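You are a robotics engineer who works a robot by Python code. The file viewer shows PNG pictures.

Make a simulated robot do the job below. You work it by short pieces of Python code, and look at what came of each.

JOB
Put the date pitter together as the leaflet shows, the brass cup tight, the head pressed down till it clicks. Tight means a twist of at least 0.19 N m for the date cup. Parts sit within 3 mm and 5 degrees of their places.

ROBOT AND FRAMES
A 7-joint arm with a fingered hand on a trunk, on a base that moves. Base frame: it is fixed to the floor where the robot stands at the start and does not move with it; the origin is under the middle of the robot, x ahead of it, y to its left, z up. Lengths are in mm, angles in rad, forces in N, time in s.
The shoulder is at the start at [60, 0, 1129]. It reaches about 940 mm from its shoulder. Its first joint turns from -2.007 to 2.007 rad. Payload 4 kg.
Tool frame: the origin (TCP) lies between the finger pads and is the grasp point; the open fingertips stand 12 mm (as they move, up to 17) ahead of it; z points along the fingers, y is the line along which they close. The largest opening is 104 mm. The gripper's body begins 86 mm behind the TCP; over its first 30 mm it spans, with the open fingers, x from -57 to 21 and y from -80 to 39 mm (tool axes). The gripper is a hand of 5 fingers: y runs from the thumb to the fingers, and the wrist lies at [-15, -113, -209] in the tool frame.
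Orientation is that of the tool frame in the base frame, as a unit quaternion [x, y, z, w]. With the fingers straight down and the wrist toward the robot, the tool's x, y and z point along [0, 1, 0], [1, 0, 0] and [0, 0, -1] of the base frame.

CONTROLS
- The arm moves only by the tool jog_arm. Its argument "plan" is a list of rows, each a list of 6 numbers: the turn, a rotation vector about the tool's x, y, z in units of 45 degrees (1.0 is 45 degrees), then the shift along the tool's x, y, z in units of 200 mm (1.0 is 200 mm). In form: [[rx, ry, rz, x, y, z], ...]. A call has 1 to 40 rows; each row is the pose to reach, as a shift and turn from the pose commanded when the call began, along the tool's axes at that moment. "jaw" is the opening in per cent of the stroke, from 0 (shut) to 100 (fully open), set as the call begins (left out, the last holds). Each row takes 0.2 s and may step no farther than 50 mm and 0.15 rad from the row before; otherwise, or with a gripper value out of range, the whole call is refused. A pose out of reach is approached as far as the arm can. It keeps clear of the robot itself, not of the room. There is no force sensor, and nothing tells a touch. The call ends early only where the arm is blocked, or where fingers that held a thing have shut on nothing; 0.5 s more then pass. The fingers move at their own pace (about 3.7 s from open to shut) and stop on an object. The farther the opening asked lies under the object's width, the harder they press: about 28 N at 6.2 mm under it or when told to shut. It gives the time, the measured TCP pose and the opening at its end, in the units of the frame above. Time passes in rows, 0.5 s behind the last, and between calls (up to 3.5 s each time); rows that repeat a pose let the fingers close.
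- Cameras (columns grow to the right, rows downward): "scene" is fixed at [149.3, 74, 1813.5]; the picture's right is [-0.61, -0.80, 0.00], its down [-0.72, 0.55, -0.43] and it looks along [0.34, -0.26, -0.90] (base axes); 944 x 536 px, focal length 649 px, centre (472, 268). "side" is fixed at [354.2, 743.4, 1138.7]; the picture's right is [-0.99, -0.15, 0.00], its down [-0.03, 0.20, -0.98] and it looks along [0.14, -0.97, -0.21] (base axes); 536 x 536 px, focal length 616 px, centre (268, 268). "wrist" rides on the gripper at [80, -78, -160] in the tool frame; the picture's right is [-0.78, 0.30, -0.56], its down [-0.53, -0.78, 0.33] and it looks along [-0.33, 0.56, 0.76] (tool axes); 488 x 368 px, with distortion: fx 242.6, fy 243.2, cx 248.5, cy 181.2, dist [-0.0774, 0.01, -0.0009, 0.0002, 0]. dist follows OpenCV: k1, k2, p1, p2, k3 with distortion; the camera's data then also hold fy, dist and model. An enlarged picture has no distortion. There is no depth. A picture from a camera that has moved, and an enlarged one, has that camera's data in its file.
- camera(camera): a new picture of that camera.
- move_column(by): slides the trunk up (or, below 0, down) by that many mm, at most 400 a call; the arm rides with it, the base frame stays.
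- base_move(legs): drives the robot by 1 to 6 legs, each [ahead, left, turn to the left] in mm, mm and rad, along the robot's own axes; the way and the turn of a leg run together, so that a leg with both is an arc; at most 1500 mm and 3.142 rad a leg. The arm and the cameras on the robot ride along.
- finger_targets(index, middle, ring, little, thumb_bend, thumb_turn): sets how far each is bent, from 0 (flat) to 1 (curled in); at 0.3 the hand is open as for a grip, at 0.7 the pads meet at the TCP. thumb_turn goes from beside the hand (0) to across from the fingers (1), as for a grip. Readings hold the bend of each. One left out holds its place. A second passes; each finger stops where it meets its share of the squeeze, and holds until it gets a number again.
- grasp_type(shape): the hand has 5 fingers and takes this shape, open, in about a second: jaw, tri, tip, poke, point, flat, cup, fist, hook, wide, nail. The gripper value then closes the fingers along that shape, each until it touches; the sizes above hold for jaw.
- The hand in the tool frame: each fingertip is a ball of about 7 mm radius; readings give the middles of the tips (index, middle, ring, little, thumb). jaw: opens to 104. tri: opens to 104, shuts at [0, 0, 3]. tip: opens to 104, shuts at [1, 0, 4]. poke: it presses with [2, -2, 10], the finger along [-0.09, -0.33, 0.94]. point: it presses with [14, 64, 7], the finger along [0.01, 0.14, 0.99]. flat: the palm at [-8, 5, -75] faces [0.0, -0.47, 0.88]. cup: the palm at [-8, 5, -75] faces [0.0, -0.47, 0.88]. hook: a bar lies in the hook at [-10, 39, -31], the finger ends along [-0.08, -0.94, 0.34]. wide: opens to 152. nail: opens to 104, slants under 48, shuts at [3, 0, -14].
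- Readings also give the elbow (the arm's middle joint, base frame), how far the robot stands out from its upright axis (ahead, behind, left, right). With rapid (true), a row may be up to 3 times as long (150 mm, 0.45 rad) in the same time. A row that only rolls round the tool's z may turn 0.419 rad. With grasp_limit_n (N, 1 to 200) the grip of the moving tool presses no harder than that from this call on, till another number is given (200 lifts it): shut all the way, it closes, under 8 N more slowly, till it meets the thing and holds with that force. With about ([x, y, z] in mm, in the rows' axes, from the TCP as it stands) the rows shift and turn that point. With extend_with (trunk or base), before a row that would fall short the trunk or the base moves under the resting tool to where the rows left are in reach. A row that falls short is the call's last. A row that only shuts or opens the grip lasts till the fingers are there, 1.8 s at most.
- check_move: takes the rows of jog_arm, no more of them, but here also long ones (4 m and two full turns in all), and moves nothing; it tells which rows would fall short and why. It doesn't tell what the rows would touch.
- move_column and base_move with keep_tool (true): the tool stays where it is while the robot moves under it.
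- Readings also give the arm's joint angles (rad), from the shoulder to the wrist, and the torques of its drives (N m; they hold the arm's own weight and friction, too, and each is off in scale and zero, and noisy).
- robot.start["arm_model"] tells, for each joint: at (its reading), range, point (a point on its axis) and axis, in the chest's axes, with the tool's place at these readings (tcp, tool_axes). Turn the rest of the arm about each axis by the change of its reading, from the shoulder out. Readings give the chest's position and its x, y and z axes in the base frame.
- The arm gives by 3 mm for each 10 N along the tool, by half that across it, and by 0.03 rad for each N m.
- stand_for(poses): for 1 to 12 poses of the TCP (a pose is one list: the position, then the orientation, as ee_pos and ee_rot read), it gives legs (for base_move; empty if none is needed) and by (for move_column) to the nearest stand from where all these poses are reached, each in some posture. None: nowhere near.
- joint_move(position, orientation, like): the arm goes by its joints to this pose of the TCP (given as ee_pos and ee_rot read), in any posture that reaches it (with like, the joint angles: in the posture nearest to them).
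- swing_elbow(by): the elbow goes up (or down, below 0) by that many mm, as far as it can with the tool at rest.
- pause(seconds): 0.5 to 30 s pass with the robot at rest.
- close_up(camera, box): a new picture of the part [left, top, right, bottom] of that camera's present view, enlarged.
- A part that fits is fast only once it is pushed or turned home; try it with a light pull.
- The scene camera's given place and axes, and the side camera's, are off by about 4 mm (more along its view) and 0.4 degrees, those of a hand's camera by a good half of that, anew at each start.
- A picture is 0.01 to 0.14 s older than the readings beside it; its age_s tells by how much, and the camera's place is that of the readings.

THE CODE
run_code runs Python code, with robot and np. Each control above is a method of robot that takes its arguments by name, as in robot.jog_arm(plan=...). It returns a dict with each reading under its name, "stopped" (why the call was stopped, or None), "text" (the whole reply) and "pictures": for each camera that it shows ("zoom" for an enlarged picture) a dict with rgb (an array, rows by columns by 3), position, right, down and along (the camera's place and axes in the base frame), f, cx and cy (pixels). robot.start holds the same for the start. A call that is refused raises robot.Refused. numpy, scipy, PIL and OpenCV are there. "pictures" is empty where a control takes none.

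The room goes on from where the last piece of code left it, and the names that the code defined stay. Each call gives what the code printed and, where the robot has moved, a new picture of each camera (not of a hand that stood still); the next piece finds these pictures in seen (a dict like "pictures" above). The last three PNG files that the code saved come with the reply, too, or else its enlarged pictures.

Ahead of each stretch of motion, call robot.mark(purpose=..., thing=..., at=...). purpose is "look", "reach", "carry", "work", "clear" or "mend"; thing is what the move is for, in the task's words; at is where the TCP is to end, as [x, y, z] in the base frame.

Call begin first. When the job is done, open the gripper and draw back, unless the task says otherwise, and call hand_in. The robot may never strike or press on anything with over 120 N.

Request:
begin()

```text
The code runs in /workdir/runs/start0.
time: 0.0
ee_pos: [232.4, -444.0, 1138.9]
ee_rot: [0.707, 0.708, 0.0, 0.0]
grip_width: 103.5
shape: jaw
bend: [0.3, 0.3, 0.3, 0.3, 0.3, 0.97]
fingertips: [[6.1, 58.9, 2.7], [-11.3, 59.0, 4.1], [-27.8, 58.6, -0.4], [-42.9, 57.4, -19.4], [-0.4, -59.3, 1.9]]
joint angles: [1.011, 0.426, -0.588, 1.506, 0.901, 1.374, -1.789]
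joint torques: [0.96, -12.5, -0.59, -7.87, 0.84, -0.04, 0.04]
elbow: [137.3, -118.7, 1447.9]
trunk travel left (down, up): [-709.0, 281.0]
robot x, y, heading: [-1.7, 2.6, 0.002]
stands out: [309.0, 276.0, 276.0, 506.0]
chest position: [-0.2, -0.6, 1130.0]
chest axes: [[1.0, 0.0, -0.0004], [0.0, 1.0, 0.0007], [0.0004, -0.0007, 1.0]]
at 0 s; pictures: scene, wrist, side
```

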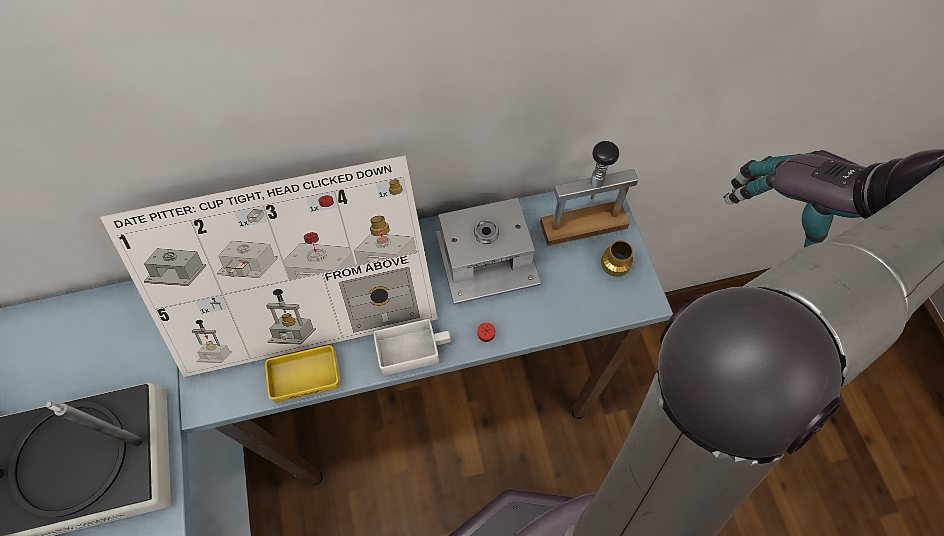

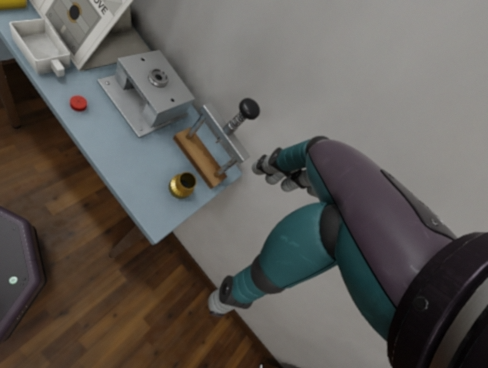

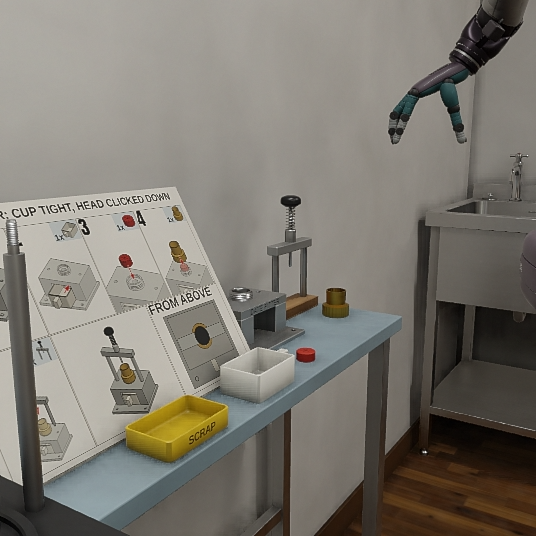

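```python
from PIL import Image
def zoom(cam, box, name=None):
    r = robot.close_up(camera=cam, box=box)
    p = r['pictures']['zoom']
    if name: Image.fromarray(p['rgb']).save(name)
    return p
print(robot.start.keys())
print(robot.start['arm_model'])
z1=zoom('scene',[100,150,280,290],'a.png')
z2=zoom('scene',[260,150,440,290],'b.png')
z3=zoom('scene',[150,260,440,380],'c.png')
print({k:v for k,v in z1.items() if k!='rgb'}, z1['rgb'].shape)
for c,p in robot.start['pictures'].items(): print(c,{k:v for k,v in p.items() if k!='rgb'})
```

```text
dict_keys(['stopped', 'text', 'time', 'ee_pos', 'ee_rot', 'grip_width', 'shape', 'bend', 'fingertips', 'joint angles', 'joint torques', 'elbow', 'trunk travel left (down, up)', 'robot x, y, heading', 'stands out', 'chest position', 'chest axes', 'pictures', 'arm_model'])
{'at': [1.00967, 0.42551, -0.588, 1.50587, 0.90076, 1.3741, -1.78931], 'range': [[-1.95477, 1.95477], [-0.31416, 2.70526], [-2.56563, 2.56563], [0.03491, 2.6529], [-2.86234, 2.86234], [-2.00713, 2.00713], [-3.00197, 3.00197]], 'point': [[59.6, 0.8, -99.9], [59.5, 0.8, 0.1], [82.5, -35.8, 95.8], [136.2, -121.2, 319.1], [130.4, -228.5, 287.4], [118.1, -456.5, 220.0], [160.3, -456.5, 164.2]], 'axis': [[0.0004, -0.0007, -1.0], [0.8467, 0.5321, 0.0], [0.2192, -0.3488, 0.9112], [0.9734, 0.0148, -0.2285], [-0.0518, -0.9578, -0.2829], [0.7793, -0.2159, 0.5883], [0.6023, -0.0009, -0.7982]], 'slides': [False, False, False, False, False, False, False], 'tcp': [231.7, -441.7, 10.9], 'tool_axes': [[-0.0002, 1.0, -0.0012], [1.0, 0.0002, 0.0007], [0.0007, -0.0012, -1.0]]}
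{'position': array([ 149.3,   74. , 1813.5]), 'right': array([-0.6059, -0.7956,  0.    ]), 'down': array([-0.7173,  0.5463, -0.4325]), 'along': array([ 0.3441, -0.262 , -0.9016]), 'f': 2484.7, 'cx': 1551.7, 'cy': 451.8, 'age_s': 0.109} (536, 944, 3)
scene {'position': array([ 149.3,   74. , 1813.5]), 'right': array([-0.6059, -0.7956,  0.    ]), 'down': array([-0.7173,  0.5463, -0.4325]), 'along': array([ 0.3441, -0.262 , -0.9016]), 'f': 649.0, 'cx': 472.0, 'cy': 268.0, 'age_s': 0.109}
wrist {'position': array([ 156. , -363.2, 1299.2]), 'right': array([ 0.2964, -0.7762,  0.5565]), 'down': array([-0.7758, -0.5356, -0.3338]), 'along': array([ 0.5571, -0.3328, -0.7608]), 'f': 242.6, 'cx': 248.5, 'cy': 181.2, 'fy': 243.2, 'dist': array([-0.0774,  0.01  , -0.0009,  0.0002,  0.    ]), 'model': 'radial', 'age_s': 0.106}
side {'position': array([ 354.2,  743.4, 1138.7]), 'right': array([-0.9891, -0.1471,  0.    ]), 'down': array([-0.0305,  0.205 , -0.9783]), 'along': array([ 0.1439, -0.9677, -0.2072]), 'f': 616.0, 'cx': 268.0, 'cy': 268.0, 'age_s': 0.107}
at 0 s; pictures: a.png, b.png, c.png
```

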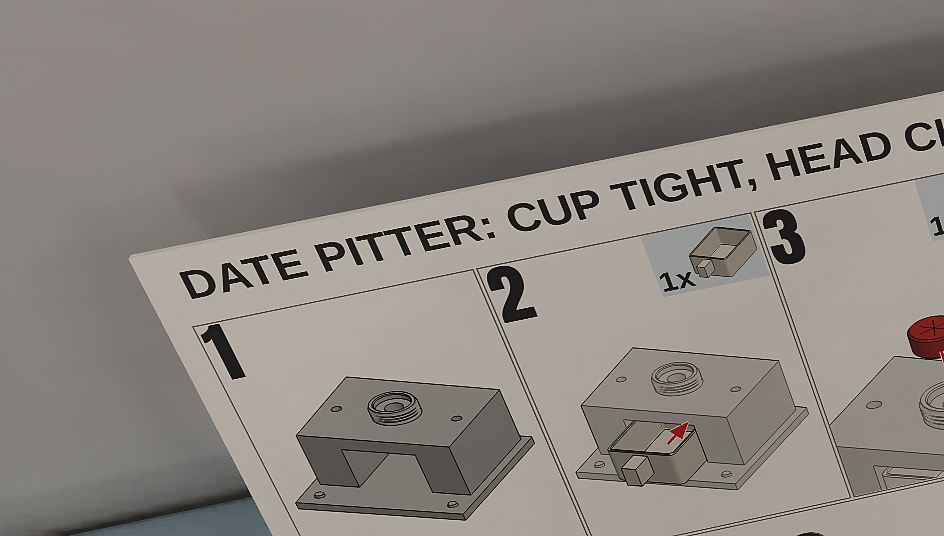

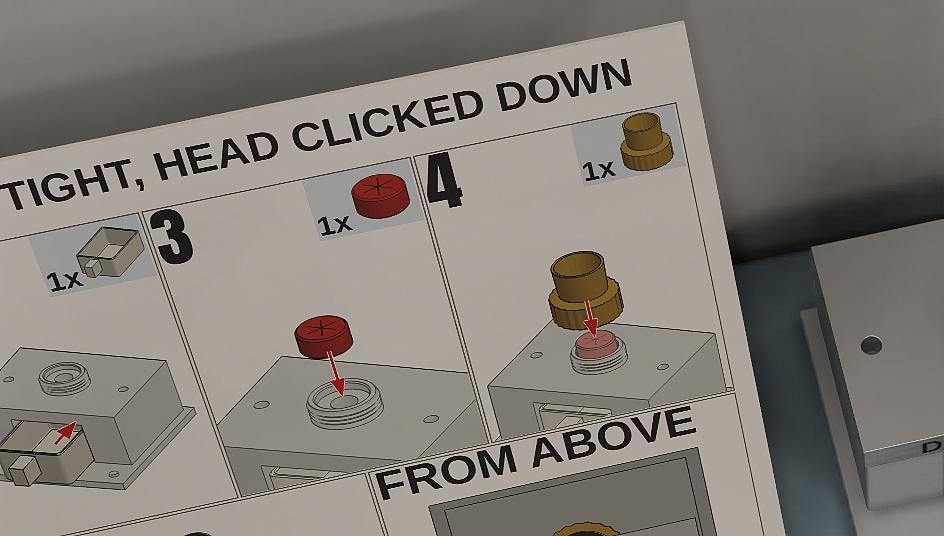

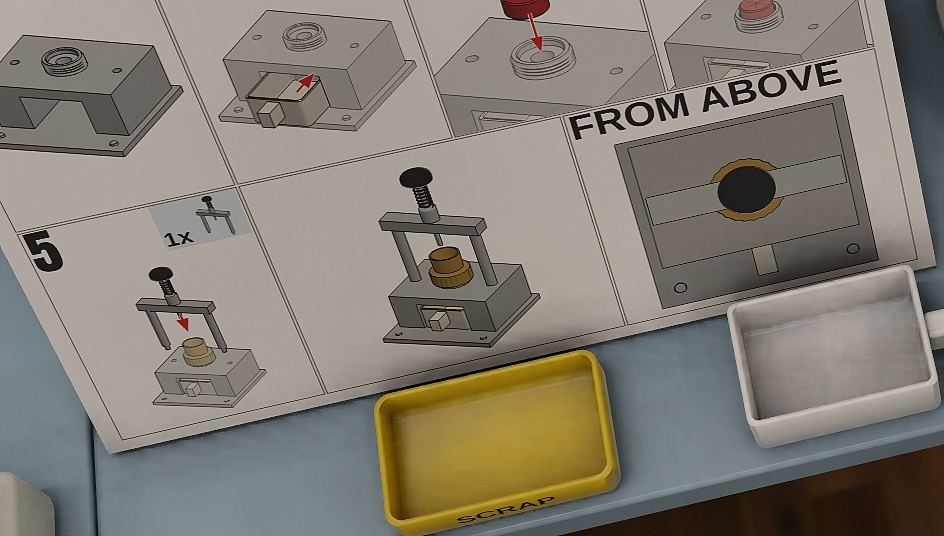

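```python
zb=zoom('scene',[410,190,570,310],'a.png')
zh=zoom('scene',[520,135,680,285],'b.png')
zd=zoom('scene',[360,300,517,389],'c.png')
for z in (zb,zh,zd): print({k:v for k,v in z.items() if k in('f','cx','cy')})
```

```text
{'f': 2898.8, 'cx': 391.6, 'cy': 348.4}
{'f': 2319.0, 'cx': 14.6, 'cy': 475.3}
{'f': 3902.2, 'cx': 673.4, 'cy': -192.0}
at 0 s; pictures: a.png, b.png, c.png
```

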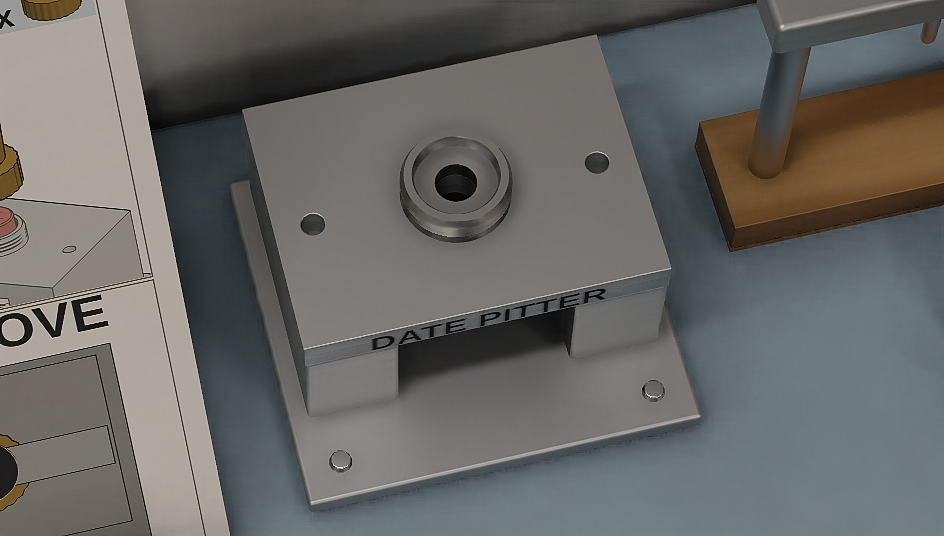

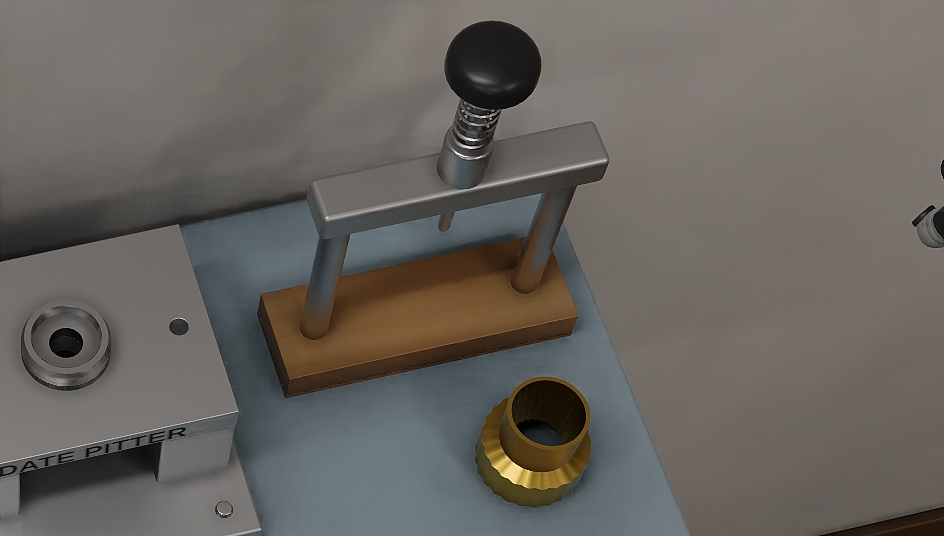

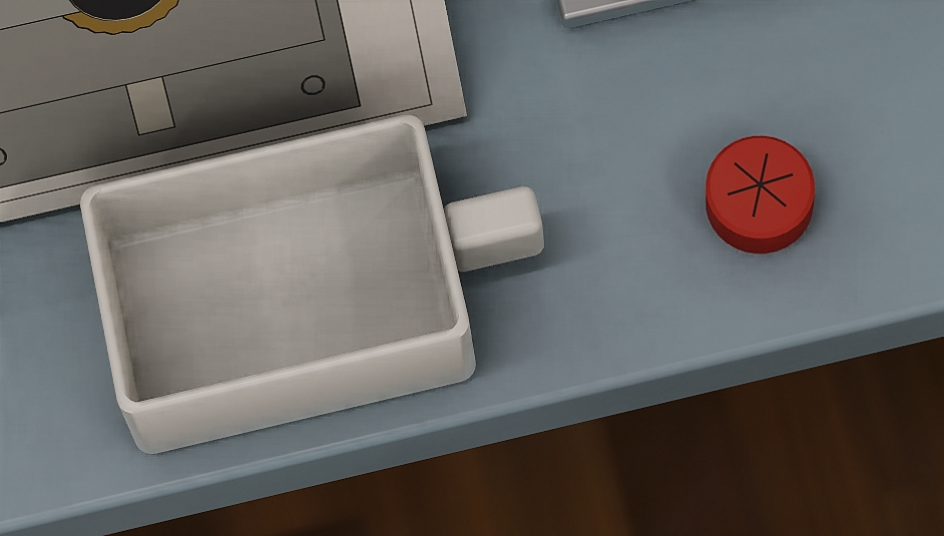

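```python
sb=zoom('side',[220,270,320,370],'a.png')
sh=zoom('side',[235,190,365,320],'b.png')
sd=zoom('side',[215,320,320,425],'c.png')
for z in (sb,sh,sd): print({k:v for k,v in z.items() if k in('f','cx','cy')})
```

```text
{'f': 3302.0, 'cx': 257.3, 'cy': -10.7}
{'f': 2540.0, 'cx': 136.1, 'cy': 321.6}
{'f': 3144.7, 'cx': 270.6, 'cy': -265.4}
at 0 s; pictures: a.png, b.png, c.png
```

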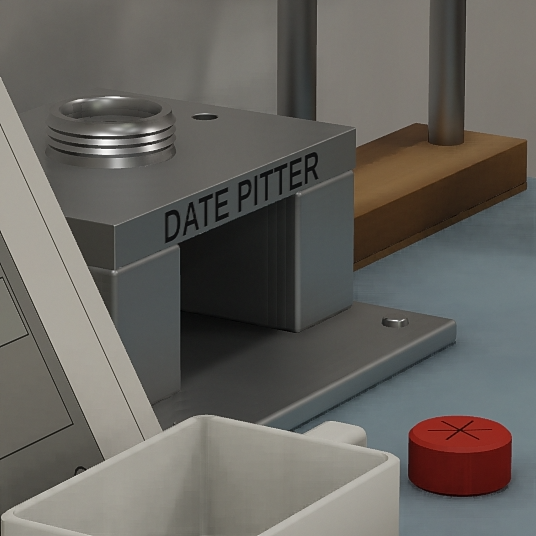

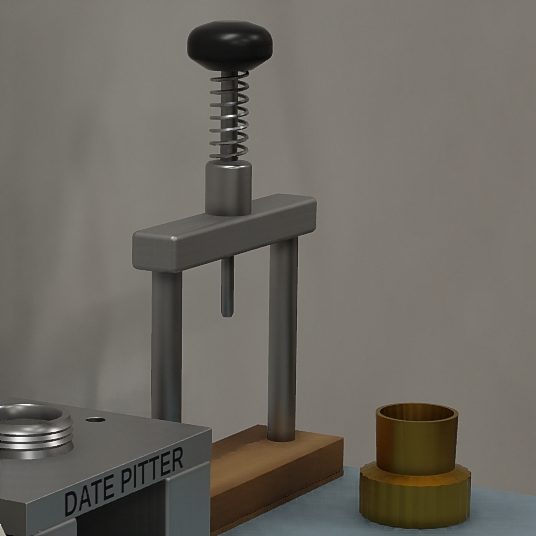

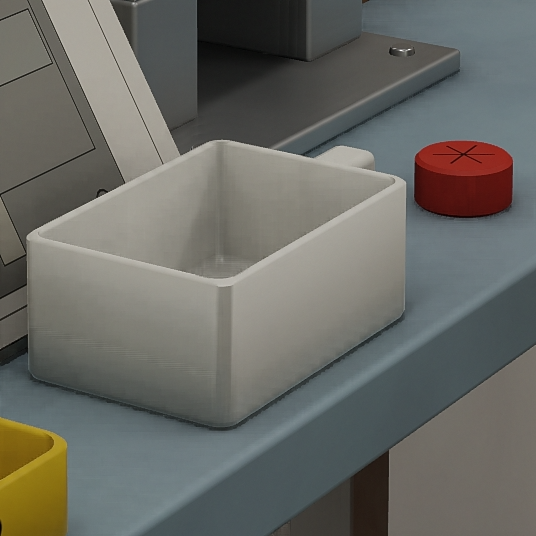

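```python
np.set_printoptions(precision=1, suppress=True, linewidth=160)
import cv2
from scipy.spatial.transform import Rotation as Rot
def ray(p,uv):
    u,v=uv
    if 'dist' in p and p.get('dist') is not None and np.any(p['dist']):
        K=np.array([[p['f'],0,p['cx']],[0,p['fy'],p['cy']],[0,0,1]])
        x,y=cv2.undistortPoints(np.array([[[u,v]]],float),K,np.array(p['dist']))[0,0]
    else:
        x=(u-p['cx'])/p['f']; y=(v-p['cy'])/p.get('fy',p['f'])
    d=p['right']*x+p['down']*y+p['along']
    return np.array(p['position'],float), d/np.linalg.norm(d)
def tri(*obs):
    A=np.zeros((3,3));b=np.zeros(3);R=[]
    for p,uv in obs:
        o,d=ray(p,uv);M=np.eye(3)-np.outer(d,d);A+=M;b+=M@o;R.append((o,M))
    X=np.linalg.solve(A,b)
    return X,[round(float(np.linalg.norm(M@(X-o))),1) for o,M in R]
def onz(p,uv,z):
    o,d=ray(p,uv);return o+d*(z-o[2])/d[2]
def proj(p,X):
    d=np.array(X,float)-p['position'];x=d@p['right']/(d@p['along']);y=d@p['down']/(d@p['along'])
    if 'dist' in p and p.get('dist') is not None and np.any(p['dist']):
        k1,k2,p1,p2,k3=p['dist'];r2=x*x+y*y;s=1+k1*r2+k2*r2*r2+k3*r2**3
        x,y=x*s+2*p1*x*y+p2*(r2+2*x*x),y*s+p1*(r2+2*y*y)+2*p2*x*y
    return np.array([p['cx']+p['f']*x,p['cy']+p.get('fy',p['f'])*y]).T
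F={
'base top front L':((zb,(303,350)),(sb,(114,225))),
'base top front R':((zb,(671,268)),(sb,(355,128))),
'hole R':((zb,(597,162)),(sb,(205,117))),
'boss top':((zb,(456,174)),(sb,(111,107))),
'screw R':((zb,(654,389)),(sb,(395,318))),
'plate corner R top':((zb,(701,415)),(sb,(456,320))),
'tunnel R bottom':((zb,(572,359)),(sb,(299,332))),
'tunnel L bottom':((zb,(398,398)),(sb,(180,401))),
'red top':((zd,(761,185)),(sb,(460,430))),
'cup top':((zh,(548,412)),(sh,(417,412))),
'knob':((zh,(493,65)),(sh,(230,46))),
'punch tip':((zh,(443,229)),(sh,(227,316))),
'leg R at wood':((zh,(526,282)),(sh,(281,438))),
'wood R front top':((zh,(578,317)),(sh,(343,437))),
'bar L front top':((zh,(325,220)),(sh,(173,238))),
'bar R front top':((zh,(608,158)),(sh,(316,199))),
'drawer nearL':((zd,(128,408)),(sd,(226,284))),
'drawer farL':((zd,(86,192)),(sd,(30,235))),
'drawer farR':((zd,(416,119)),(sd,(217,141))),
'drawer nearR':((zd,(464,331)),(sd,(403,180))),
}
for k,v in F.items(): print(k,*tri(*v))
```

```text
base top front L [ 531.  -174.6  869.3] [2.3, 2.3]
base top front R [ 475.6 -301.9  868.8] [1.7, 1.7]
hole R [ 526.5 -308.2  869. ] [1.7, 1.7]
boss top [ 548.3 -257.9  883.9] [2.0, 2.0]
screw R [ 460.2 -287.4  808.9] [1.8, 1.8]
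plate corner R top [ 441.2 -295.5  806.7] [1.4, 1.4]
tunnel R bottom [ 489.5 -270.7  807.9] [1.9, 1.9]
tunnel L bottom [ 518.1 -208.5  804.3] [1.8, 1.8]
red top [ 428.1 -166.7  814.3] [2.1, 2.1]
cup top [ 393.3 -424.7  849. ] [0.9, 0.9]
knob [ 483.5 -429.4 1019.3] [1.1, 1.1]
punch tip [ 483.5 -429.7  891.1] [1.7, 1.7]
leg R at wood [ 461.6 -481.2  818.9] [1.7, 1.7]
wood R front top [ 431.3 -488.   818.9] [1.6, 1.6]
bar L front top [ 500.9 -364.8  939.6] [1.5, 1.5]
bar R front top [ 447.7 -486.7  939.4] [0.3, 0.3]
drawer nearL [472.7   6.7 838.4] [2.5, 2.5]
drawer farL [528.5 -17.2 839.1] [2.6, 2.6]
drawer farR [492.5 -98.9 838.5] [2.6, 2.6]
drawer nearR [436.7 -74.5 838.7] [2.4, 2.4]
at 0 s; pictures: none, as the robot has not moved
```

```python
def pose(r): return np.array(r['ee_pos'],float), Rot.from_quat(r['ee_rot']).as_matrix()
def tips(r):
    p,R=pose(r); return p+np.array(r['fingertips'])@R.T
def draw(p,pts,name,rad=None,col=(255,0,0)):
    im=np.ascontiguousarray(p['rgb']).copy()
    for X in pts:
        uv=proj(p,X)
        rr=3 if rad is None else rad*p['f']/((np.array(X)-p['position'])@p['along'])
        cv2.circle(im,(int(uv[0]*16),int(uv[1]*16)),int(rr*16),col,1,cv2.LINE_AA,4)
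    Image.fromarray(im).save(name)
r0=robot.start
print(r0['ee_pos'],r0['ee_rot'])
T0=tips(r0);print(T0)
h1=zoom('scene',[700,150,857,239]);draw(h1,T0,'a.png',7)
h2=zoom('side',[382,75,472,165]);draw(h2,T0,'b.png',7)
h3=zoom('wrist',[170,140,330,330]);draw(h3,T0,'c.png',7)
print({k:v for k,v in h3.items() if k!='rgb'})
```

```text
[232.4, -444.0, 1138.9] [0.707, 0.708, 0.0, 0.0]
[[ 291.3 -437.8 1136.2]
 [ 291.4 -455.2 1134.8]
 [ 291.  -471.7 1139.3]
 [ 289.9 -486.8 1158.3]
 [ 173.1 -444.5 1137. ]]
{'position': array([ 156. , -363.2, 1299.2]), 'right': array([ 0.3, -0.8,  0.6]), 'down': array([-0.8, -0.5, -0.3]), 'along': array([ 0.6, -0.3, -0.8]), 'f': 460.7, 'cx': 241.0, 'cy': 78.8, 'age_s': 0.106}
at 0 s; pictures: a.png, b.png, c.png
```

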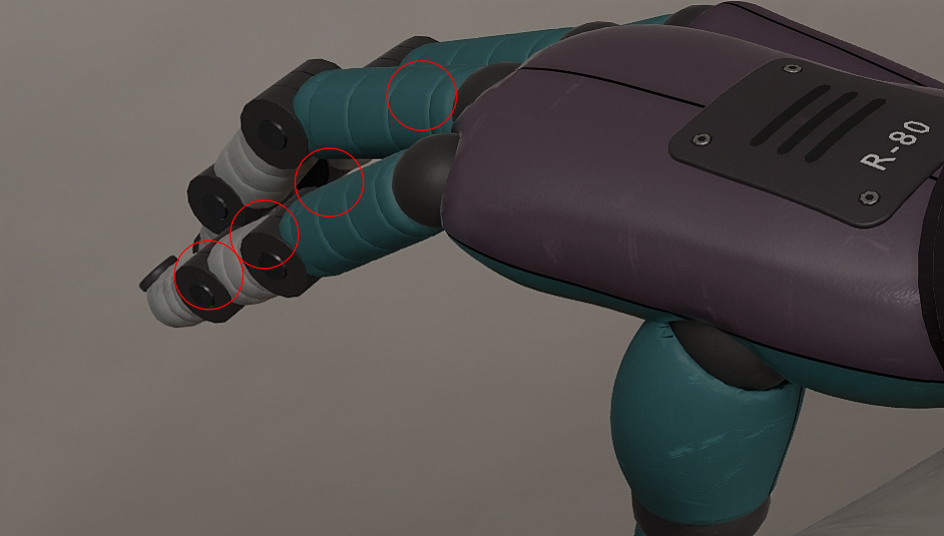

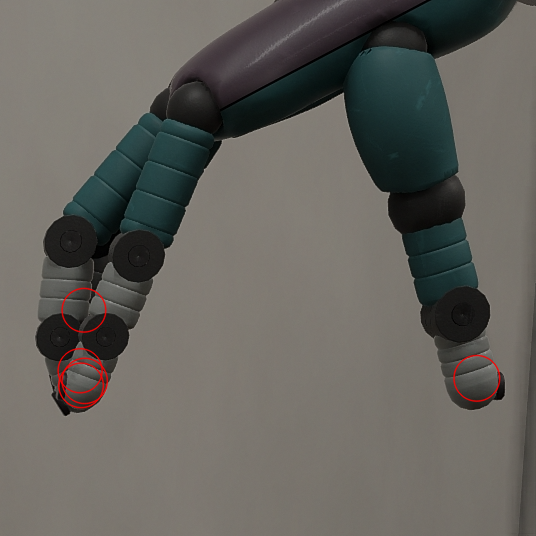

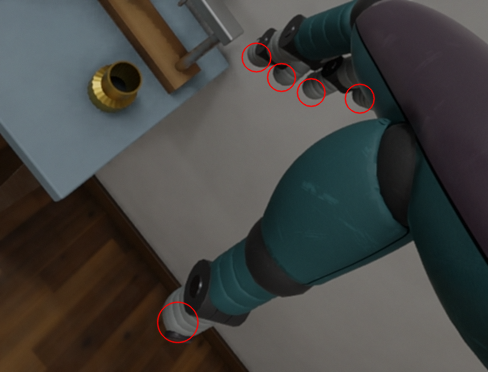

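```python
w0b=zoom('wrist',[90,45,200,140],'a.png')
w0d=zoom('wrist',[5,15,100,115],'b.png')
w0h=zoom('wrist',[160,92,270,202],'c.png')
def up(p,name,s=2):
    Image.fromarray(p['rgb']).resize((p['rgb'].shape[1]*s,p['rgb'].shape[0]*s),Image.BICUBIC).save(name)
def upz(p,s=2):
    q=dict(p); q['rgb']=np.array(Image.fromarray(p['rgb']).resize((p['rgb'].shape[1]*s,p['rgb'].shape[0]*s),Image.BICUBIC))
    for k in('f','cx','cy','fy'):
        if k in q: q[k]=p[k]*s
    return q
def save(p,n): Image.fromarray(p['rgb']).save(n)
w0b,w0d,w0h=[upz(p) for p in (w0b,w0d,w0h)]
save(w0b,'a.png');save(w0d,'b.png');save(w0h,'c.png')
for z in (w0b,w0d,w0h): print({k:v for k,v in z.items() if k in('f','cx','cy')}, z['along'].tolist())
```

```text
{'f': 1761.4, 'cx': 1274.8, 'cy': 1044.2} [0.5571, -0.3328, -0.7608]
{'f': 1542.4, 'cx': 1804.2, 'cy': 1179.0} [0.5571, -0.3328, -0.7608]
{'f': 1617.4, 'cx': 716.6, 'cy': 604.6} [0.5571, -0.3328, -0.7608]
at 0 s; pictures: a.png, b.png, c.png
```

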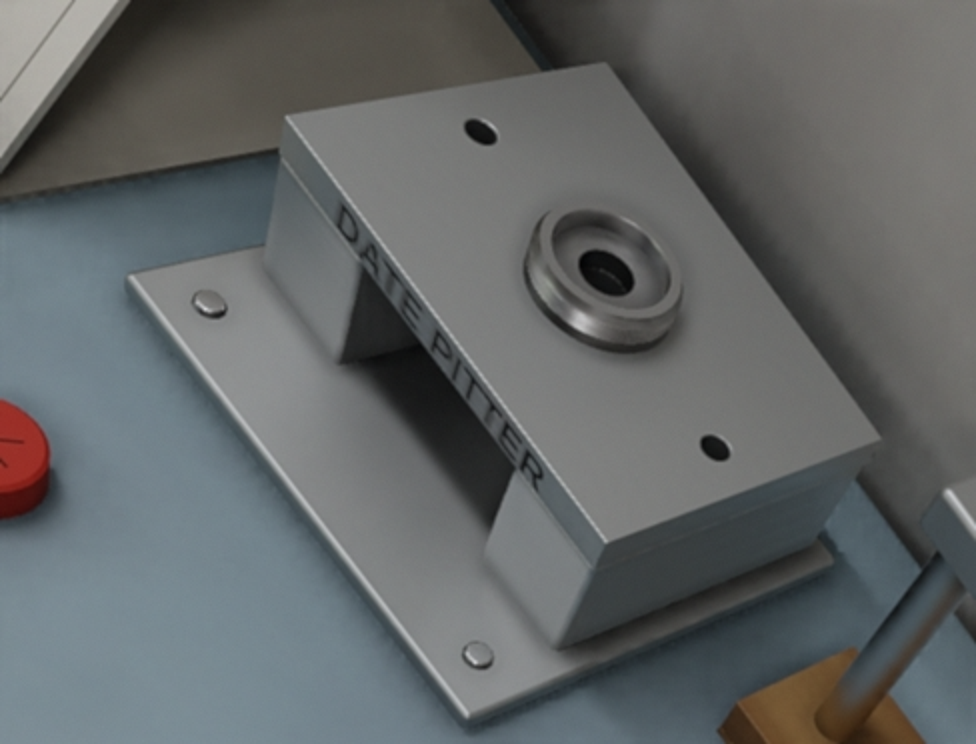

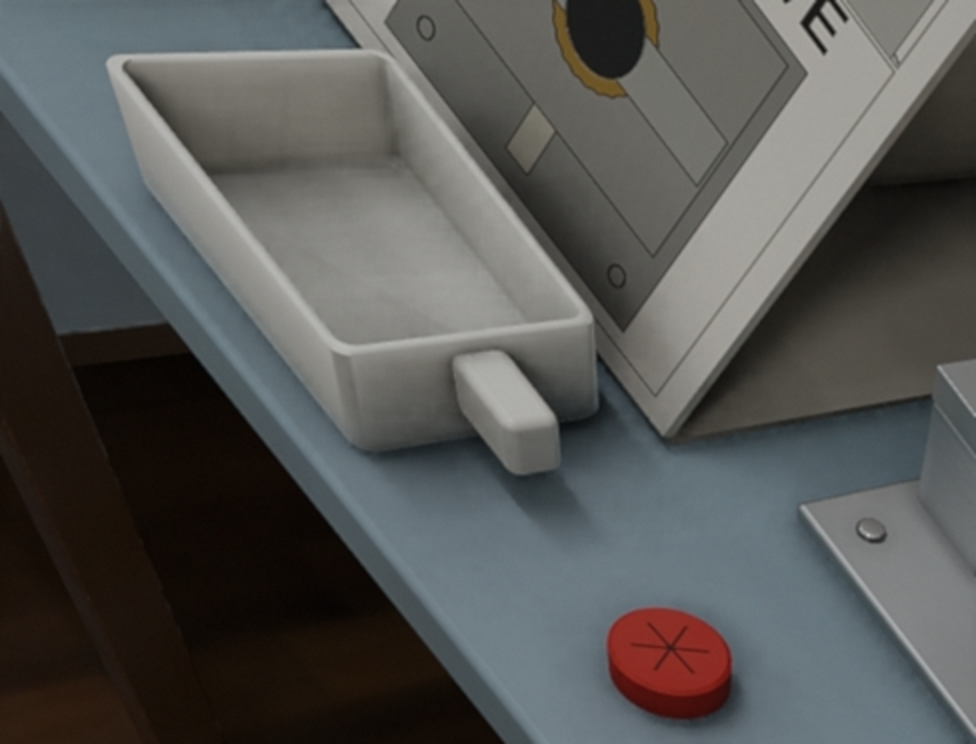

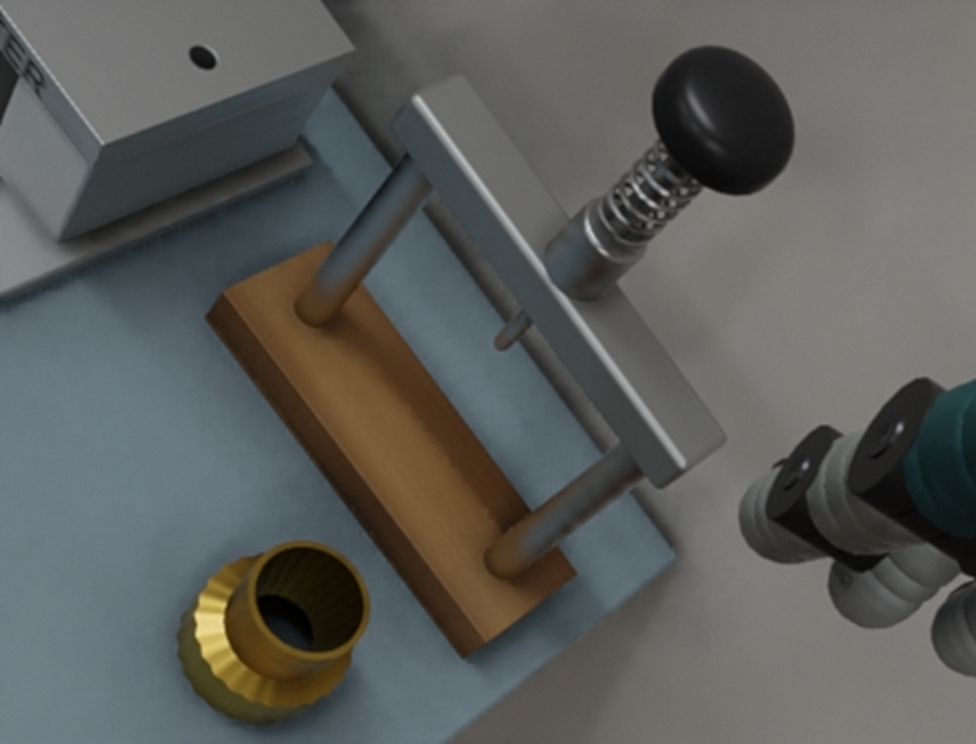

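```python
from scipy.optimize import least_squares
for p in (zb,zh,zd,h1,z1,z2,z3): p['cam']='scene'
for p in (sb,sh,sd,h2): p['cam']='side'
for p in (w0b,w0d,w0h,h3): p['cam']='wrist'; p['view']='v0'
OBS={k:list(v) for k,v in F.items()}
for k in ['tunnel L bottom','bar L front top','bar R front top','leg R at wood']: OBS.pop(k)
OBS['base top front L'].append((w0b,(286,116)))
OBS['base top front R'].append((w0b,(607,543)))
OBS['hole R'].append((w0b,(716,447)))
OBS['hole L']=[(zb,(313,224)),(w0b,(481,132))]
OBS['base top back L']=[(zb,(243,109)),(w0b,(606,63))]
OBS['base top back R']=[(zb,(597,35)),(w0b,(880,441))]
OBS['screw R'].append((w0b,(480,654)))
OBS['screw L']=[(zb,(341,460)),(w0b,(210,302))]
OBS['plate corner R top'].append((w0b,(469,716)))
OBS['plate corner L top']=[(zb,(311,503)),(w0b,(129,275))]
OBS['tunnel L bottom']=[(zb,(398,398)),(w0b,(340,363))]
OBS['tunnel R bottom'].append((w0b,(485,553)))
OBS['boss top'].append((w0b,(610,262)))
OBS['red top'].append((w0d,(671,648)))
OBS['cup top'].append((w0h,(307,599)))
OBS['knob'].append((w0h,(723,120)))
OBS['punch tip'].append((w0h,(501,344)))
OBS['wood R front top'].append((w0h,(484,643)))
OBS['drawer nearL'].append((w0d,(116,61)))
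OBS['drawer farL'].append((w0d,(383,55)))
OBS['drawer farR'].append((w0d,(587,320)))
OBS['drawer nearR'].append((w0d,(342,350)))
KNOWN=[(h1,(175,299),T0[0],1.5),(h2,(82,386),T0[0],1.5),(h2,(474,381),T0[4],1.5),(h3,(256,55),T0[0],1.0),(h3,(180,321),T0[4],1.0)]
LEVEL=[['base top front L','base top front R','hole R','hole L','base top back L','base top back R'],['screw L','screw R'],['drawer nearL','drawer farL','drawer farR','drawer nearR'],['plate corner R top','plate corner L top']]
CAL={'scene':np.zeros(6),'side':np.zeros(6),'wrist':np.zeros(6)}; VIEW={}
def cor(p,cal=None,view=None):
    cal=cal or CAL; view=VIEW if view is None else view
    c=cal[p['cam']]+view.get(p.get('view'),np.zeros(6))
    A=np.array([p['right'],p['down'],p['along']]).T
    q=dict(p); q['position']=p['position']+A@c[3:]
    B=A@Rot.from_rotvec(c[:3]).as_matrix(); q['right'],q['down'],q['along']=B.T
    return q
def ba(verbose=True):
    global CAL,VIEW,P
    names=list(OBS); views=sorted({p['view'] for v in OBS.values() for p,_ in v if 'view' in p})
    x0=np.concatenate([np.zeros(18+6*len(views))]+[tri(*OBS[k])[0] for k in names])
    def unp(x):
        cal=dict(zip(['scene','side','wrist'],x[:18].reshape(3,6)))
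        vw=dict(zip(views,x[18:18+6*len(views)].reshape(-1,6)))
        return cal,vw,dict(zip(names,x[18+6*len(views):].reshape(-1,3)))
    def res(x):
        cal,vw,P=unp(x);r=[];cache={}
        def C(p):
            if id(p) not in cache: cache[id(p)]=cor(p,cal,vw)
            return cache[id(p)]
        for k in names:
            for p,uv in OBS[k]:
                q=C(p);dist=np.linalg.norm(P[k]-q['position'])
                r+=list((proj(q,P[k])-uv)*dist/q['f']/0.4)
        for p,uv,X,s in KNOWN:
            q=C(p);dist=np.linalg.norm(X-q['position']);r+=list((proj(q,X)-uv)*dist/q['f']/s)
        for c,s in(('scene',1),('side',1),('wrist',.6)):
            r+=list(cal[c]/(s*np.array([.005,.005,.005,3,3,5])))
        for v in views: r+=list(vw[v]/np.array([.002,.002,.002,.6,.6,.6]))
        for g in LEVEL:
            z=np.array([P[k][2] for k in g]); r+=list((z-z.mean())/0.15)
        return np.array(r)
    s=least_squares(res,x0,loss='soft_l1',f_scale=2,x_scale='jac')
    CAL,VIEW,P=unp(s.x)
    cov=np.linalg.inv(s.jac.T@s.jac); sd_=unp(np.sqrt(np.diag(cov)))[2]
    if verbose:
        for c,v in {**CAL,**VIEW}.items(): print(c,np.degrees(v[:3]).round(2).tolist(),v[3:])
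        for k in names: print(k,P[k],tri(*[(cor(p),uv) for p,uv in OBS[k]])[1],sd_[k])
        for p,uv,X,s_ in KNOWN: q=cor(p);print('known',p['cam'],(proj(q,X)-uv)*np.linalg.norm(X-q['position'])/q['f'])
ba()
```

```text
scene [0.31, -0.0, 0.3] [ 1.8 -1.4 -6.2]
side [0.2, 0.01, -0.01] [0.6 0.9 4.9]
wrist [-0.16, -0.09, -0.04] [-0.3  0.3  0.2]
v0 [-0.07, -0.04, -0.02] [-0.  0.  0.]
base top front L [ 533.4 -180.5  871. ] [0.3, 0.2, 0.3] [1.4 1.5 1.6]
base top front R [ 477.3 -307.9  870.9] [0.1, 0.1, 0.1] [1.3 1.2 1.5]
hole R [ 528.6 -314.5  871. ] [0.1, 0.3, 0.2] [1.4 1.3 1.6]
boss top [ 550.2 -264.3  885.3] [0.6, 0.5, 0.9] [1.5 1.4 1.6]
screw R [ 462.  -292.9  811.1] [0.0, 0.1, 0.0] [1.3 1.3 1.7]
plate corner R top [ 443.1 -300.9  808.9] [0.1, 0.5, 0.4] [1.3 1.3 1.7]
tunnel R bottom [ 491.8 -276.3  810.5] [0.5, 0.7, 1.1] [1.4 1.4 1.8]
red top [ 430.  -171.2  816.5] [0.1, 0.1, 0.1] [1.2 1.4 1.7]
cup top [ 394.3 -430.3  851.3] [0.6, 0.1, 0.5] [1.1 1.2 1.6]
knob [ 485.  -436.7 1021.6] [0.1, 0.2, 0.2] [1.2 1.1 1.2]
punch tip [ 485.3 -437.   893.3] [0.6, 0.1, 0.7] [1.3 1.2 1.5]
wood R front top [ 432.4 -494.7  821. ] [0.1, 0.6, 0.5] [1.3 1.3 1.8]
drawer nearL [475.3   2.7 840.7] [0.1, 0.3, 0.4] [1.4 2.  1.6]
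drawer farL [530.4 -21.3 840.7] [0.5, 0.2, 0.7] [1.6 1.9 1.6]
drawer farR [ 494.2 -103.3  840.6] [0.2, 0.4, 0.5] [1.4 1.7 1.6]
drawer nearR [439.  -78.9 840.7] [0.4, 0.1, 0.3] [1.3 1.7 1.6]
hole L [ 572.7 -214.1  871. ] [0.0, 0.0] [1.6 1.5 1.6]
base top back L [ 628.4 -222.8  871. ] [0.1, 0.1] [1.8 1.5 1.6]
base top back R [ 571.7 -350.   871. ] [0.3, 0.3] [1.6 1.3 1.6]
screw L [ 511.6 -179.6  811.1] [0.1, 0.1] [1.5 1.5 1.7]
plate corner L top [ 505.  -160.6  808.9] [0.1, 0.1] [1.5 1.6 1.7]
tunnel L bottom [ 519.8 -213.3  811.1] [0.7, 0.7] [1.5 1.5 1.9]
known scene [ 2.1 -0.3]
known side [0.8 0.4]
known side [1.4 1.2]
known wrist [ 0.9 -0.3]
known wrist [-0.3 -0.9]
at 0 s; pictures: none, as the robot has not moved
```

```python
TH=np.radians(-23.77)
n=np.array([np.cos(TH),np.sin(TH),0]); l=np.array([-np.sin(TH),np.cos(TH),0]); ez=np.array([0,0,1.])
O=np.array([550.6,-264.3,0]); RT=np.array([n,l,ez]).T
def toT(X): return (np.array(X)-O)@RT
def frT(a,b=None,z=None):
    v=np.array(a,float) if b is None else np.array([a,b,z],float)
    return O+v@RT.T
for k in P: print(k,toT(P[k]))
def T(*obs):
    X,e=tri(*[(cor(p),uv) for p,uv in obs]); return toT(X),e
def Z(p,uv,z): return toT(onz(cor(p),uv,z))
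S0=dict(robot.start['pictures']['scene'],cam='scene');D0=dict(robot.start['pictures']['side'],cam='side');W0=dict(robot.start['pictures']['wrist'],cam='wrist',view='v0')
print('leaf top R',T((z2,(684,21)),(D0,(176,187))))
print('leaf bot R',T((zd,(466,117)),(w0d,(666,438))))
print('leaf bot L',Z(z3,(108,453),803))
print('table corner front R',T((S0,(672,314)),(D0,(402,317)),(W0,(153,243))))
print('table corner back R',Z(w0h,(676,553),802), Z(zb,(155,130),802))
print('handle end top near',T((zd,(541,224)),(w0d,(511,428))), 'far',T((zd,(532,186)),(w0d,(557,420))))
print('handle root top near',T((zd,(455,241)),(w0d,(455,357))), 'far',T((zd,(447,205)),(w0d,(503,349))))
print('handle end bot near',T((zd,(543,254)),(w0d,(516,474))))
print('drawer bot nearR',T((zd,(472,378)),(w0d,(366,450)),(sd,(403,316))))
print('tunnel top L',T((zb,(398,346)),(w0b,(361,262)),(sb,(179,245))))
print('tunnel top R',T((zb,(574,307)),(w0b,(516,466)),(sb,(298,194))))
print('bar', T((zh,(325,220)),(w0h,(415,97)),(sh,(173,238))), T((zh,(608,158)),(w0h,(684,468)),(sh,(316,199))), T((zh,(311,181)),(w0h,(461,74))),T((zh,(594,121)),(w0h,(726,437))))
print('wood', T((zh,(262,295)),(w0h,(329,241))),T((zh,(289,379)),(w0h,(222,292))))
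print('scrap', [Z(z3,uv,830) for uv in [(375,400),(595,350),(618,470),(395,525)]])
print('pole top',T((S0,(50,405)),(D0,(12,221))))
```

```text
base top front L [-49.5  69.7 871. ]
base top front R [-49.5 -69.5 870.9]
hole R [  0.1 -54.8 871. ]
boss top [ -0.4  -0.2 885.3]
screw R [-69.6 -61.9 811.1]
plate corner R top [-83.6 -76.8 808.9]
tunnel R bottom [-48.9 -34.7 810.5]
red top [-147.9   36.6  816.5]
cup top [ -76.2 -214.9  851.3]
knob [   9.4 -184.2 1021.6]
punch tip [   9.8 -184.3  893.3]
wood R front top [ -15.3 -258.6  821. ]
drawer nearL [-176.6  214.   840.7]
drawer farL [-116.4  214.2  840.7]
drawer farR [-116.5  124.6  840.6]
drawer nearR [-176.9  124.6  840.7]
hole L [  0.   54.8 871. ]
base top back L [ 54.4  69.4 871. ]
base top back R [ 53.9 -69.9 871. ]
screw L [-69.9  61.8 811.1]
plate corner L top [-83.5  76.5 808.9]
tunnel L bottom [-48.7  34.2 811.1]
leaf top R (array([  43.8,  109.5, 1066.1]), [1.0, 1.0])
leaf bot R (array([-104.6,  110. ,  805.2]), [0.3, 0.3])
leaf bot L [-102.8  529.6  803. ]
table corner front R (array([-190.1, -275.2,  800. ]), [2.3, 0.5, 2.3])
table corner back R [  94.2 -276.5  802. ] [ 94.3 100.5 802. ]
handle end top near (array([-152.1,   98.3,  836.5]), [0.3, 0.3]) far (array([-140.7,   98.3,  836.7]), [0.1, 0.1])
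handle root top near (array([-151.9,  121.6,  837. ]), [0.7, 0.7]) far (array([-140.8,  121.5,  837.4]), [0.1, 0.1])
handle end bot near (array([-152.7,   98.8,  816.7]), [0.4, 0.4])
drawer bot nearR (array([-177.1,  124.8,  801.4]), [0.6, 0.9, 0.3])
tunnel top L (array([-49.2,  34.5, 856.3]), [0.3, 0.1, 0.2])
tunnel top R (array([-49.3, -33.6, 856.5]), [0.6, 0.6, 0.3])
bar (array([  -0.3, -118.1,  941.4]), [0.6, 0.5, 0.2]) (array([  -0.8, -250.8,  941.8]), [0.7, 0.2, 0.7]) (array([  20.5, -117.5,  941.4]), [0.1, 0.1]) (array([  19.4, -250.8,  943.2]), [0.3, 0.3])
wood (array([  33.9, -110.2,  821.2]), [0.1, 0.1]) (array([ -14.3, -109.9,  819.9]), [0.2, 0.2])
scrap [array([-117.6,  391.6,  830. ]), array([-117.8,  283.6,  830. ]), array([-180.6,  281.8,  830. ]), array([-181.8,  388.7,  830. ])]
pole top (array([-210. ,  575.4, 1081.6]), [0.5, 0.5])
at 0 s; pictures: none, as the robot has not moved
```

```python
def box(a0,a1,b0,b1,z0,z1):
    c=[np.array([a,b,z]) for a in(a0,a1) for b in(b0,b1) for z in(z0,z1)]
    return [np.array([frT(c[i]),frT(c[j])]) for i in range(8) for j in range(i) if bin(i^j).count('1')==1]
def circ(a,b,z,r):
    t=np.linspace(0,2*np.pi,49); return [frT(np.c_[a+r*np.cos(t),b+r*np.sin(t),z+0*t])]
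def wire(p,lines,name=None,col=(0,255,0)):
    q=cor(p); im=np.ascontiguousarray(p['rgb']).copy()
    for L in lines:
        uv=proj(q,L)-0.5; cv2.polylines(im,[np.round(uv*16).astype(np.int32)],False,col,1,cv2.LINE_AA,4)
    if name: Image.fromarray(im).save(name)
    return im
def mosaic(ims,name):
    h=max(i.shape[0] for i in ims)
    Image.fromarray(np.hstack([np.pad(i,((0,h-i.shape[0]),(0,0),(0,0))) for i in ims])).save(name)
M=box(-178.6,-114.6,122.6,216.2,802,841)+box(-153.5,-139.5,97.5,122.6,816,837.5)+circ(-147.9,36.6,815.5,14.5)+circ(-147.9,36.6,802,14.5)
M+=box(-49.4,50,-34.3,34.3,810,856.4)+circ(0,0,871,20)+circ(0,0,885,16)+circ(0,0,878,8)+circ(0,54.8,871,4.6)+circ(0,-54.8,871,4.6)
mosaic([wire(zd,M),wire(sd,M)],'a.png'); mosaic([wire(w0b,M),wire(sb,M)],'b.png')
hz=zoom('side',[376,0,536,160],'c.png')
print('skirting', Z(S0,(672,310),0),Z(S0,(700,297),0),Z(W0,(172,238),0),Z(W0,(262,364),0))
print(proj(hz,W0['position']))
```

```text
skirting [  73.3 -613.3    0. ] [  93.1 -711.9    0. ] [ 106.9 -356.1    0. ] [   50.2 -1231.4     0. ]
[372.  125.1]
at 0 s; pictures: a.png, b.png, c.png
```

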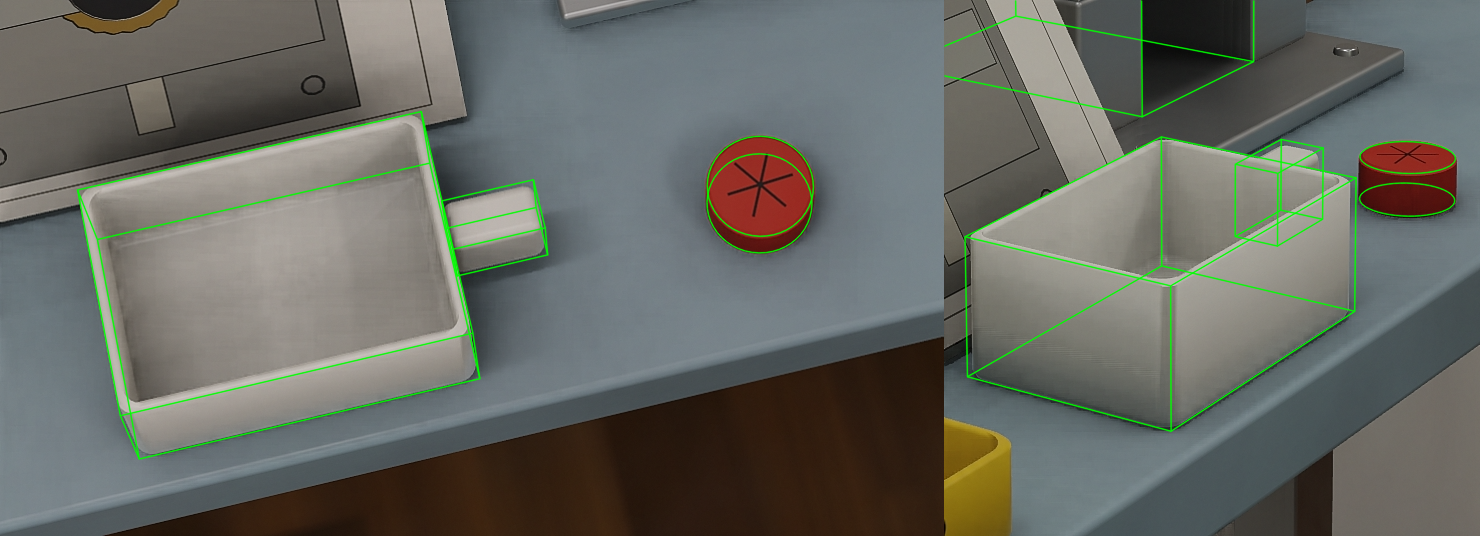

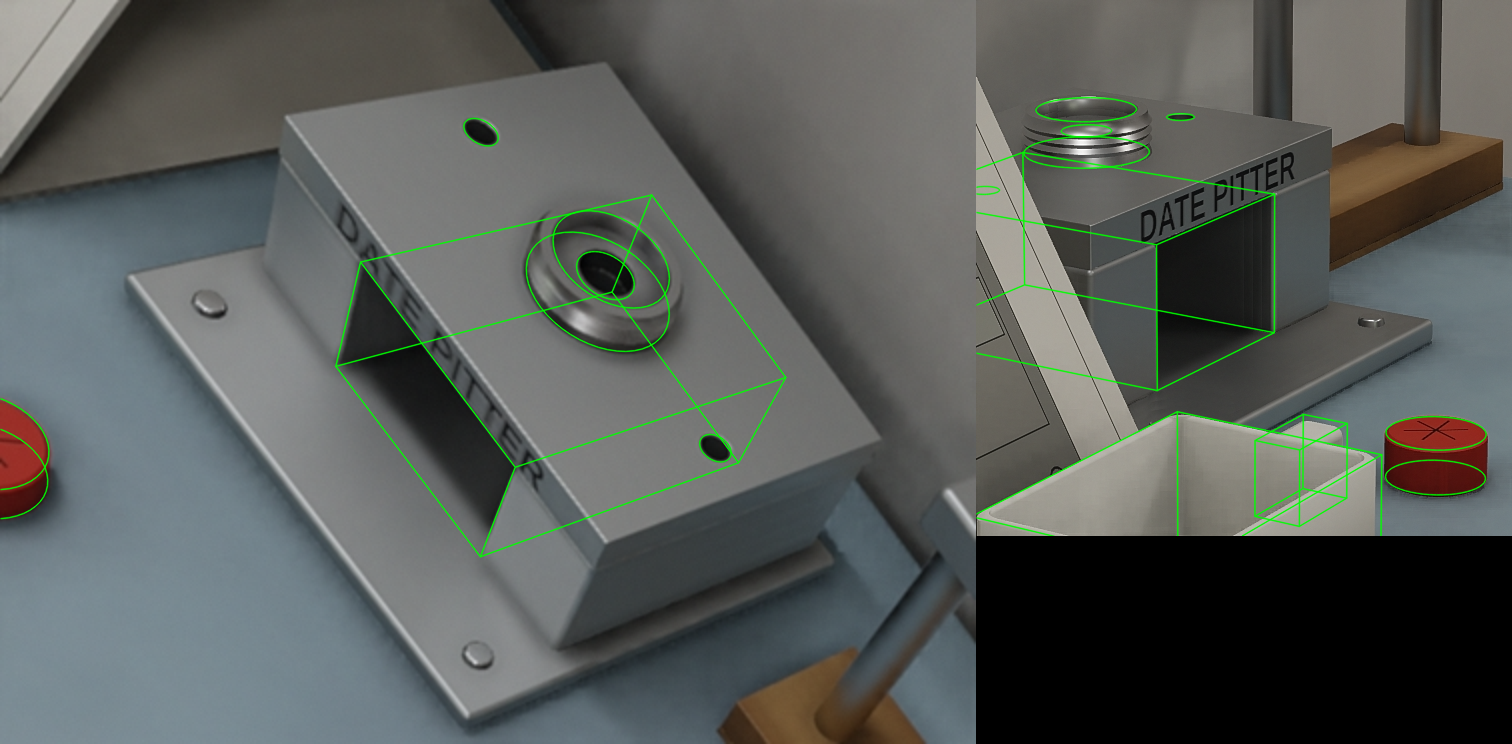

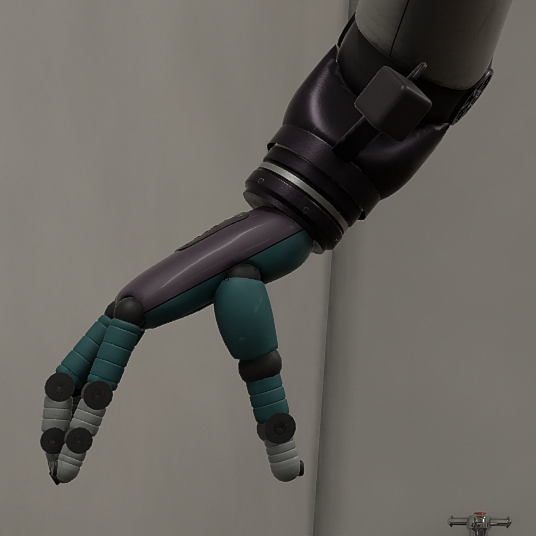

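```python
from scipy.spatial.transform import Slerp
from scipy.interpolate import PchipInterpolator
def RTool(psi,tilt=0,pitch=0):
    s=np.radians(psi); y=np.cos(s)*n+np.sin(s)*l; z=-ez; x=np.cross(y,z)
    return np.array([x,y,z]).T@Rot.from_rotvec([np.radians(pitch),0,0]).as_matrix()@Rot.from_rotvec([0,np.radians(tilt),0]).as_matrix()
CMD=list(pose(r0)); LAST=r0; LOG=[]
def rows(poses,frm=None):
    p0,R0=frm or CMD
    return [list(map(float,np.r_[Rot.from_matrix(R0.T@R).as_rotvec()/(np.pi/4),R0.T@(p-p0)/200])) for p,R in poses]
def path(wps,step=40,astep=0.12,nmin=2,frm=None):
    W=[tuple(frm or CMD)]+list(wps)
    c=[max(np.linalg.norm(W[i+1][0]-W[i][0])/step,Rot.from_matrix(W[i][1].T@W[i+1][1]).magnitude()/astep,1e-3) for i in range(len(W)-1)]
    s=np.r_[0,np.cumsum(c)]; N=max(nmin,int(np.ceil(s[-1]*1.25)))
    pc=PchipInterpolator(s,np.array([toT(w[0]) for w in W])); sl=Slerp(s,Rot.from_matrix([w[1] for w in W]))
    while True:
        t=np.arange(1,N+1)/N; e=0.2
        u=np.where(t<e,t*t/(2*e),np.where(t>1-e,1-e-(1-t)**2/(2*e),t-e/2))/(1-e)
        u=np.clip(u,0,1)*s[-1]
        out=[(frT(pc(x)),sl(x).as_matrix()) for x in u]; A=[W[0]]+out
        if all(np.linalg.norm(A[i+1][0]-A[i][0])<48 and Rot.from_matrix(A[i][1].T@A[i+1][1]).magnitude()<max(0.145,astep*1.05) for i in range(N)): return out
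        N+=1
def report(r):
    p,R=pose(r)
    print('t',r['time'],'stopped',r['stopped'],'| T',toT(p),'err',toT(p)-toT(CMD[0]),'rot err(mrad,T)',1000*Rot.from_matrix(R@CMD[1].T).as_rotvec()@RT,'| grip',r['grip_width'])
    print('  q',r['joint angles'],'tau',r['joint torques'],'elbowT',toT(r['elbow']),'chest',r['chest position'])
    print('  tips',r['fingertips'],'bend',r['bend'])
def run(poses,quiet=False,**kw):
    global CMD,LAST
    r=robot.jog_arm(plan=rows(poses),**kw); LAST=r
    CMD=[poses[-1][0].copy(),poses[-1][1].copy()]
    LOG.append((CMD,{k:v for k,v in r.items() if k!='pictures'}))
    if not quiet or r['stopped']: report(r)
    if r['stopped']: print(r['text'])
    return r
def chk(wps):
    r=robot.check_move(plan=rows(wps)); print(r['text']); return r
TL=25
_=chk([(frT(-146.5,95,900),RTool(0,TL)),(frT(-146.5,108,828),RTool(0,TL)),(frT(-146.5,108,860),RTool(0,TL)),(frT(-175,0,860),RTool(-90,TL)),(frT(-62,0,838),RTool(-90,TL))])
_=chk([(frT(-148,36,815),RTool(0)),(frT(0,0,895),RTool(0)),(frT(-76,-215,840),RTool(90)),(frT(0,0,900),RTool(90)),(frT(0,0,900),RTool(30)),(frT(0,0,900),RTool(-30)),(frT(10,-205,935),RTool(0,20)),(frT(0,-20,1010),RTool(0,20))])
```

```text
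every row is in reach
fingertips at the last pose, as now bent (base frame): [[477.0, -294.0, 839.0], [463.0, -289.0, 831.0], [447.0, -282.0, 827.0], [428.0, -271.0, 838.0], [519.0, -185.0, 837.0]]
every row is in reach
fingertips at the last pose, as now bent (base frame): [[598.0, -299.0, 1010.0], [593.0, -314.0, 1003.0], [586.0, -329.0, 1001.0], [576.0, -347.0, 1014.0], [489.0, -257.0, 1009.0]]
at 0 s; pictures: scene, wrist, side
```

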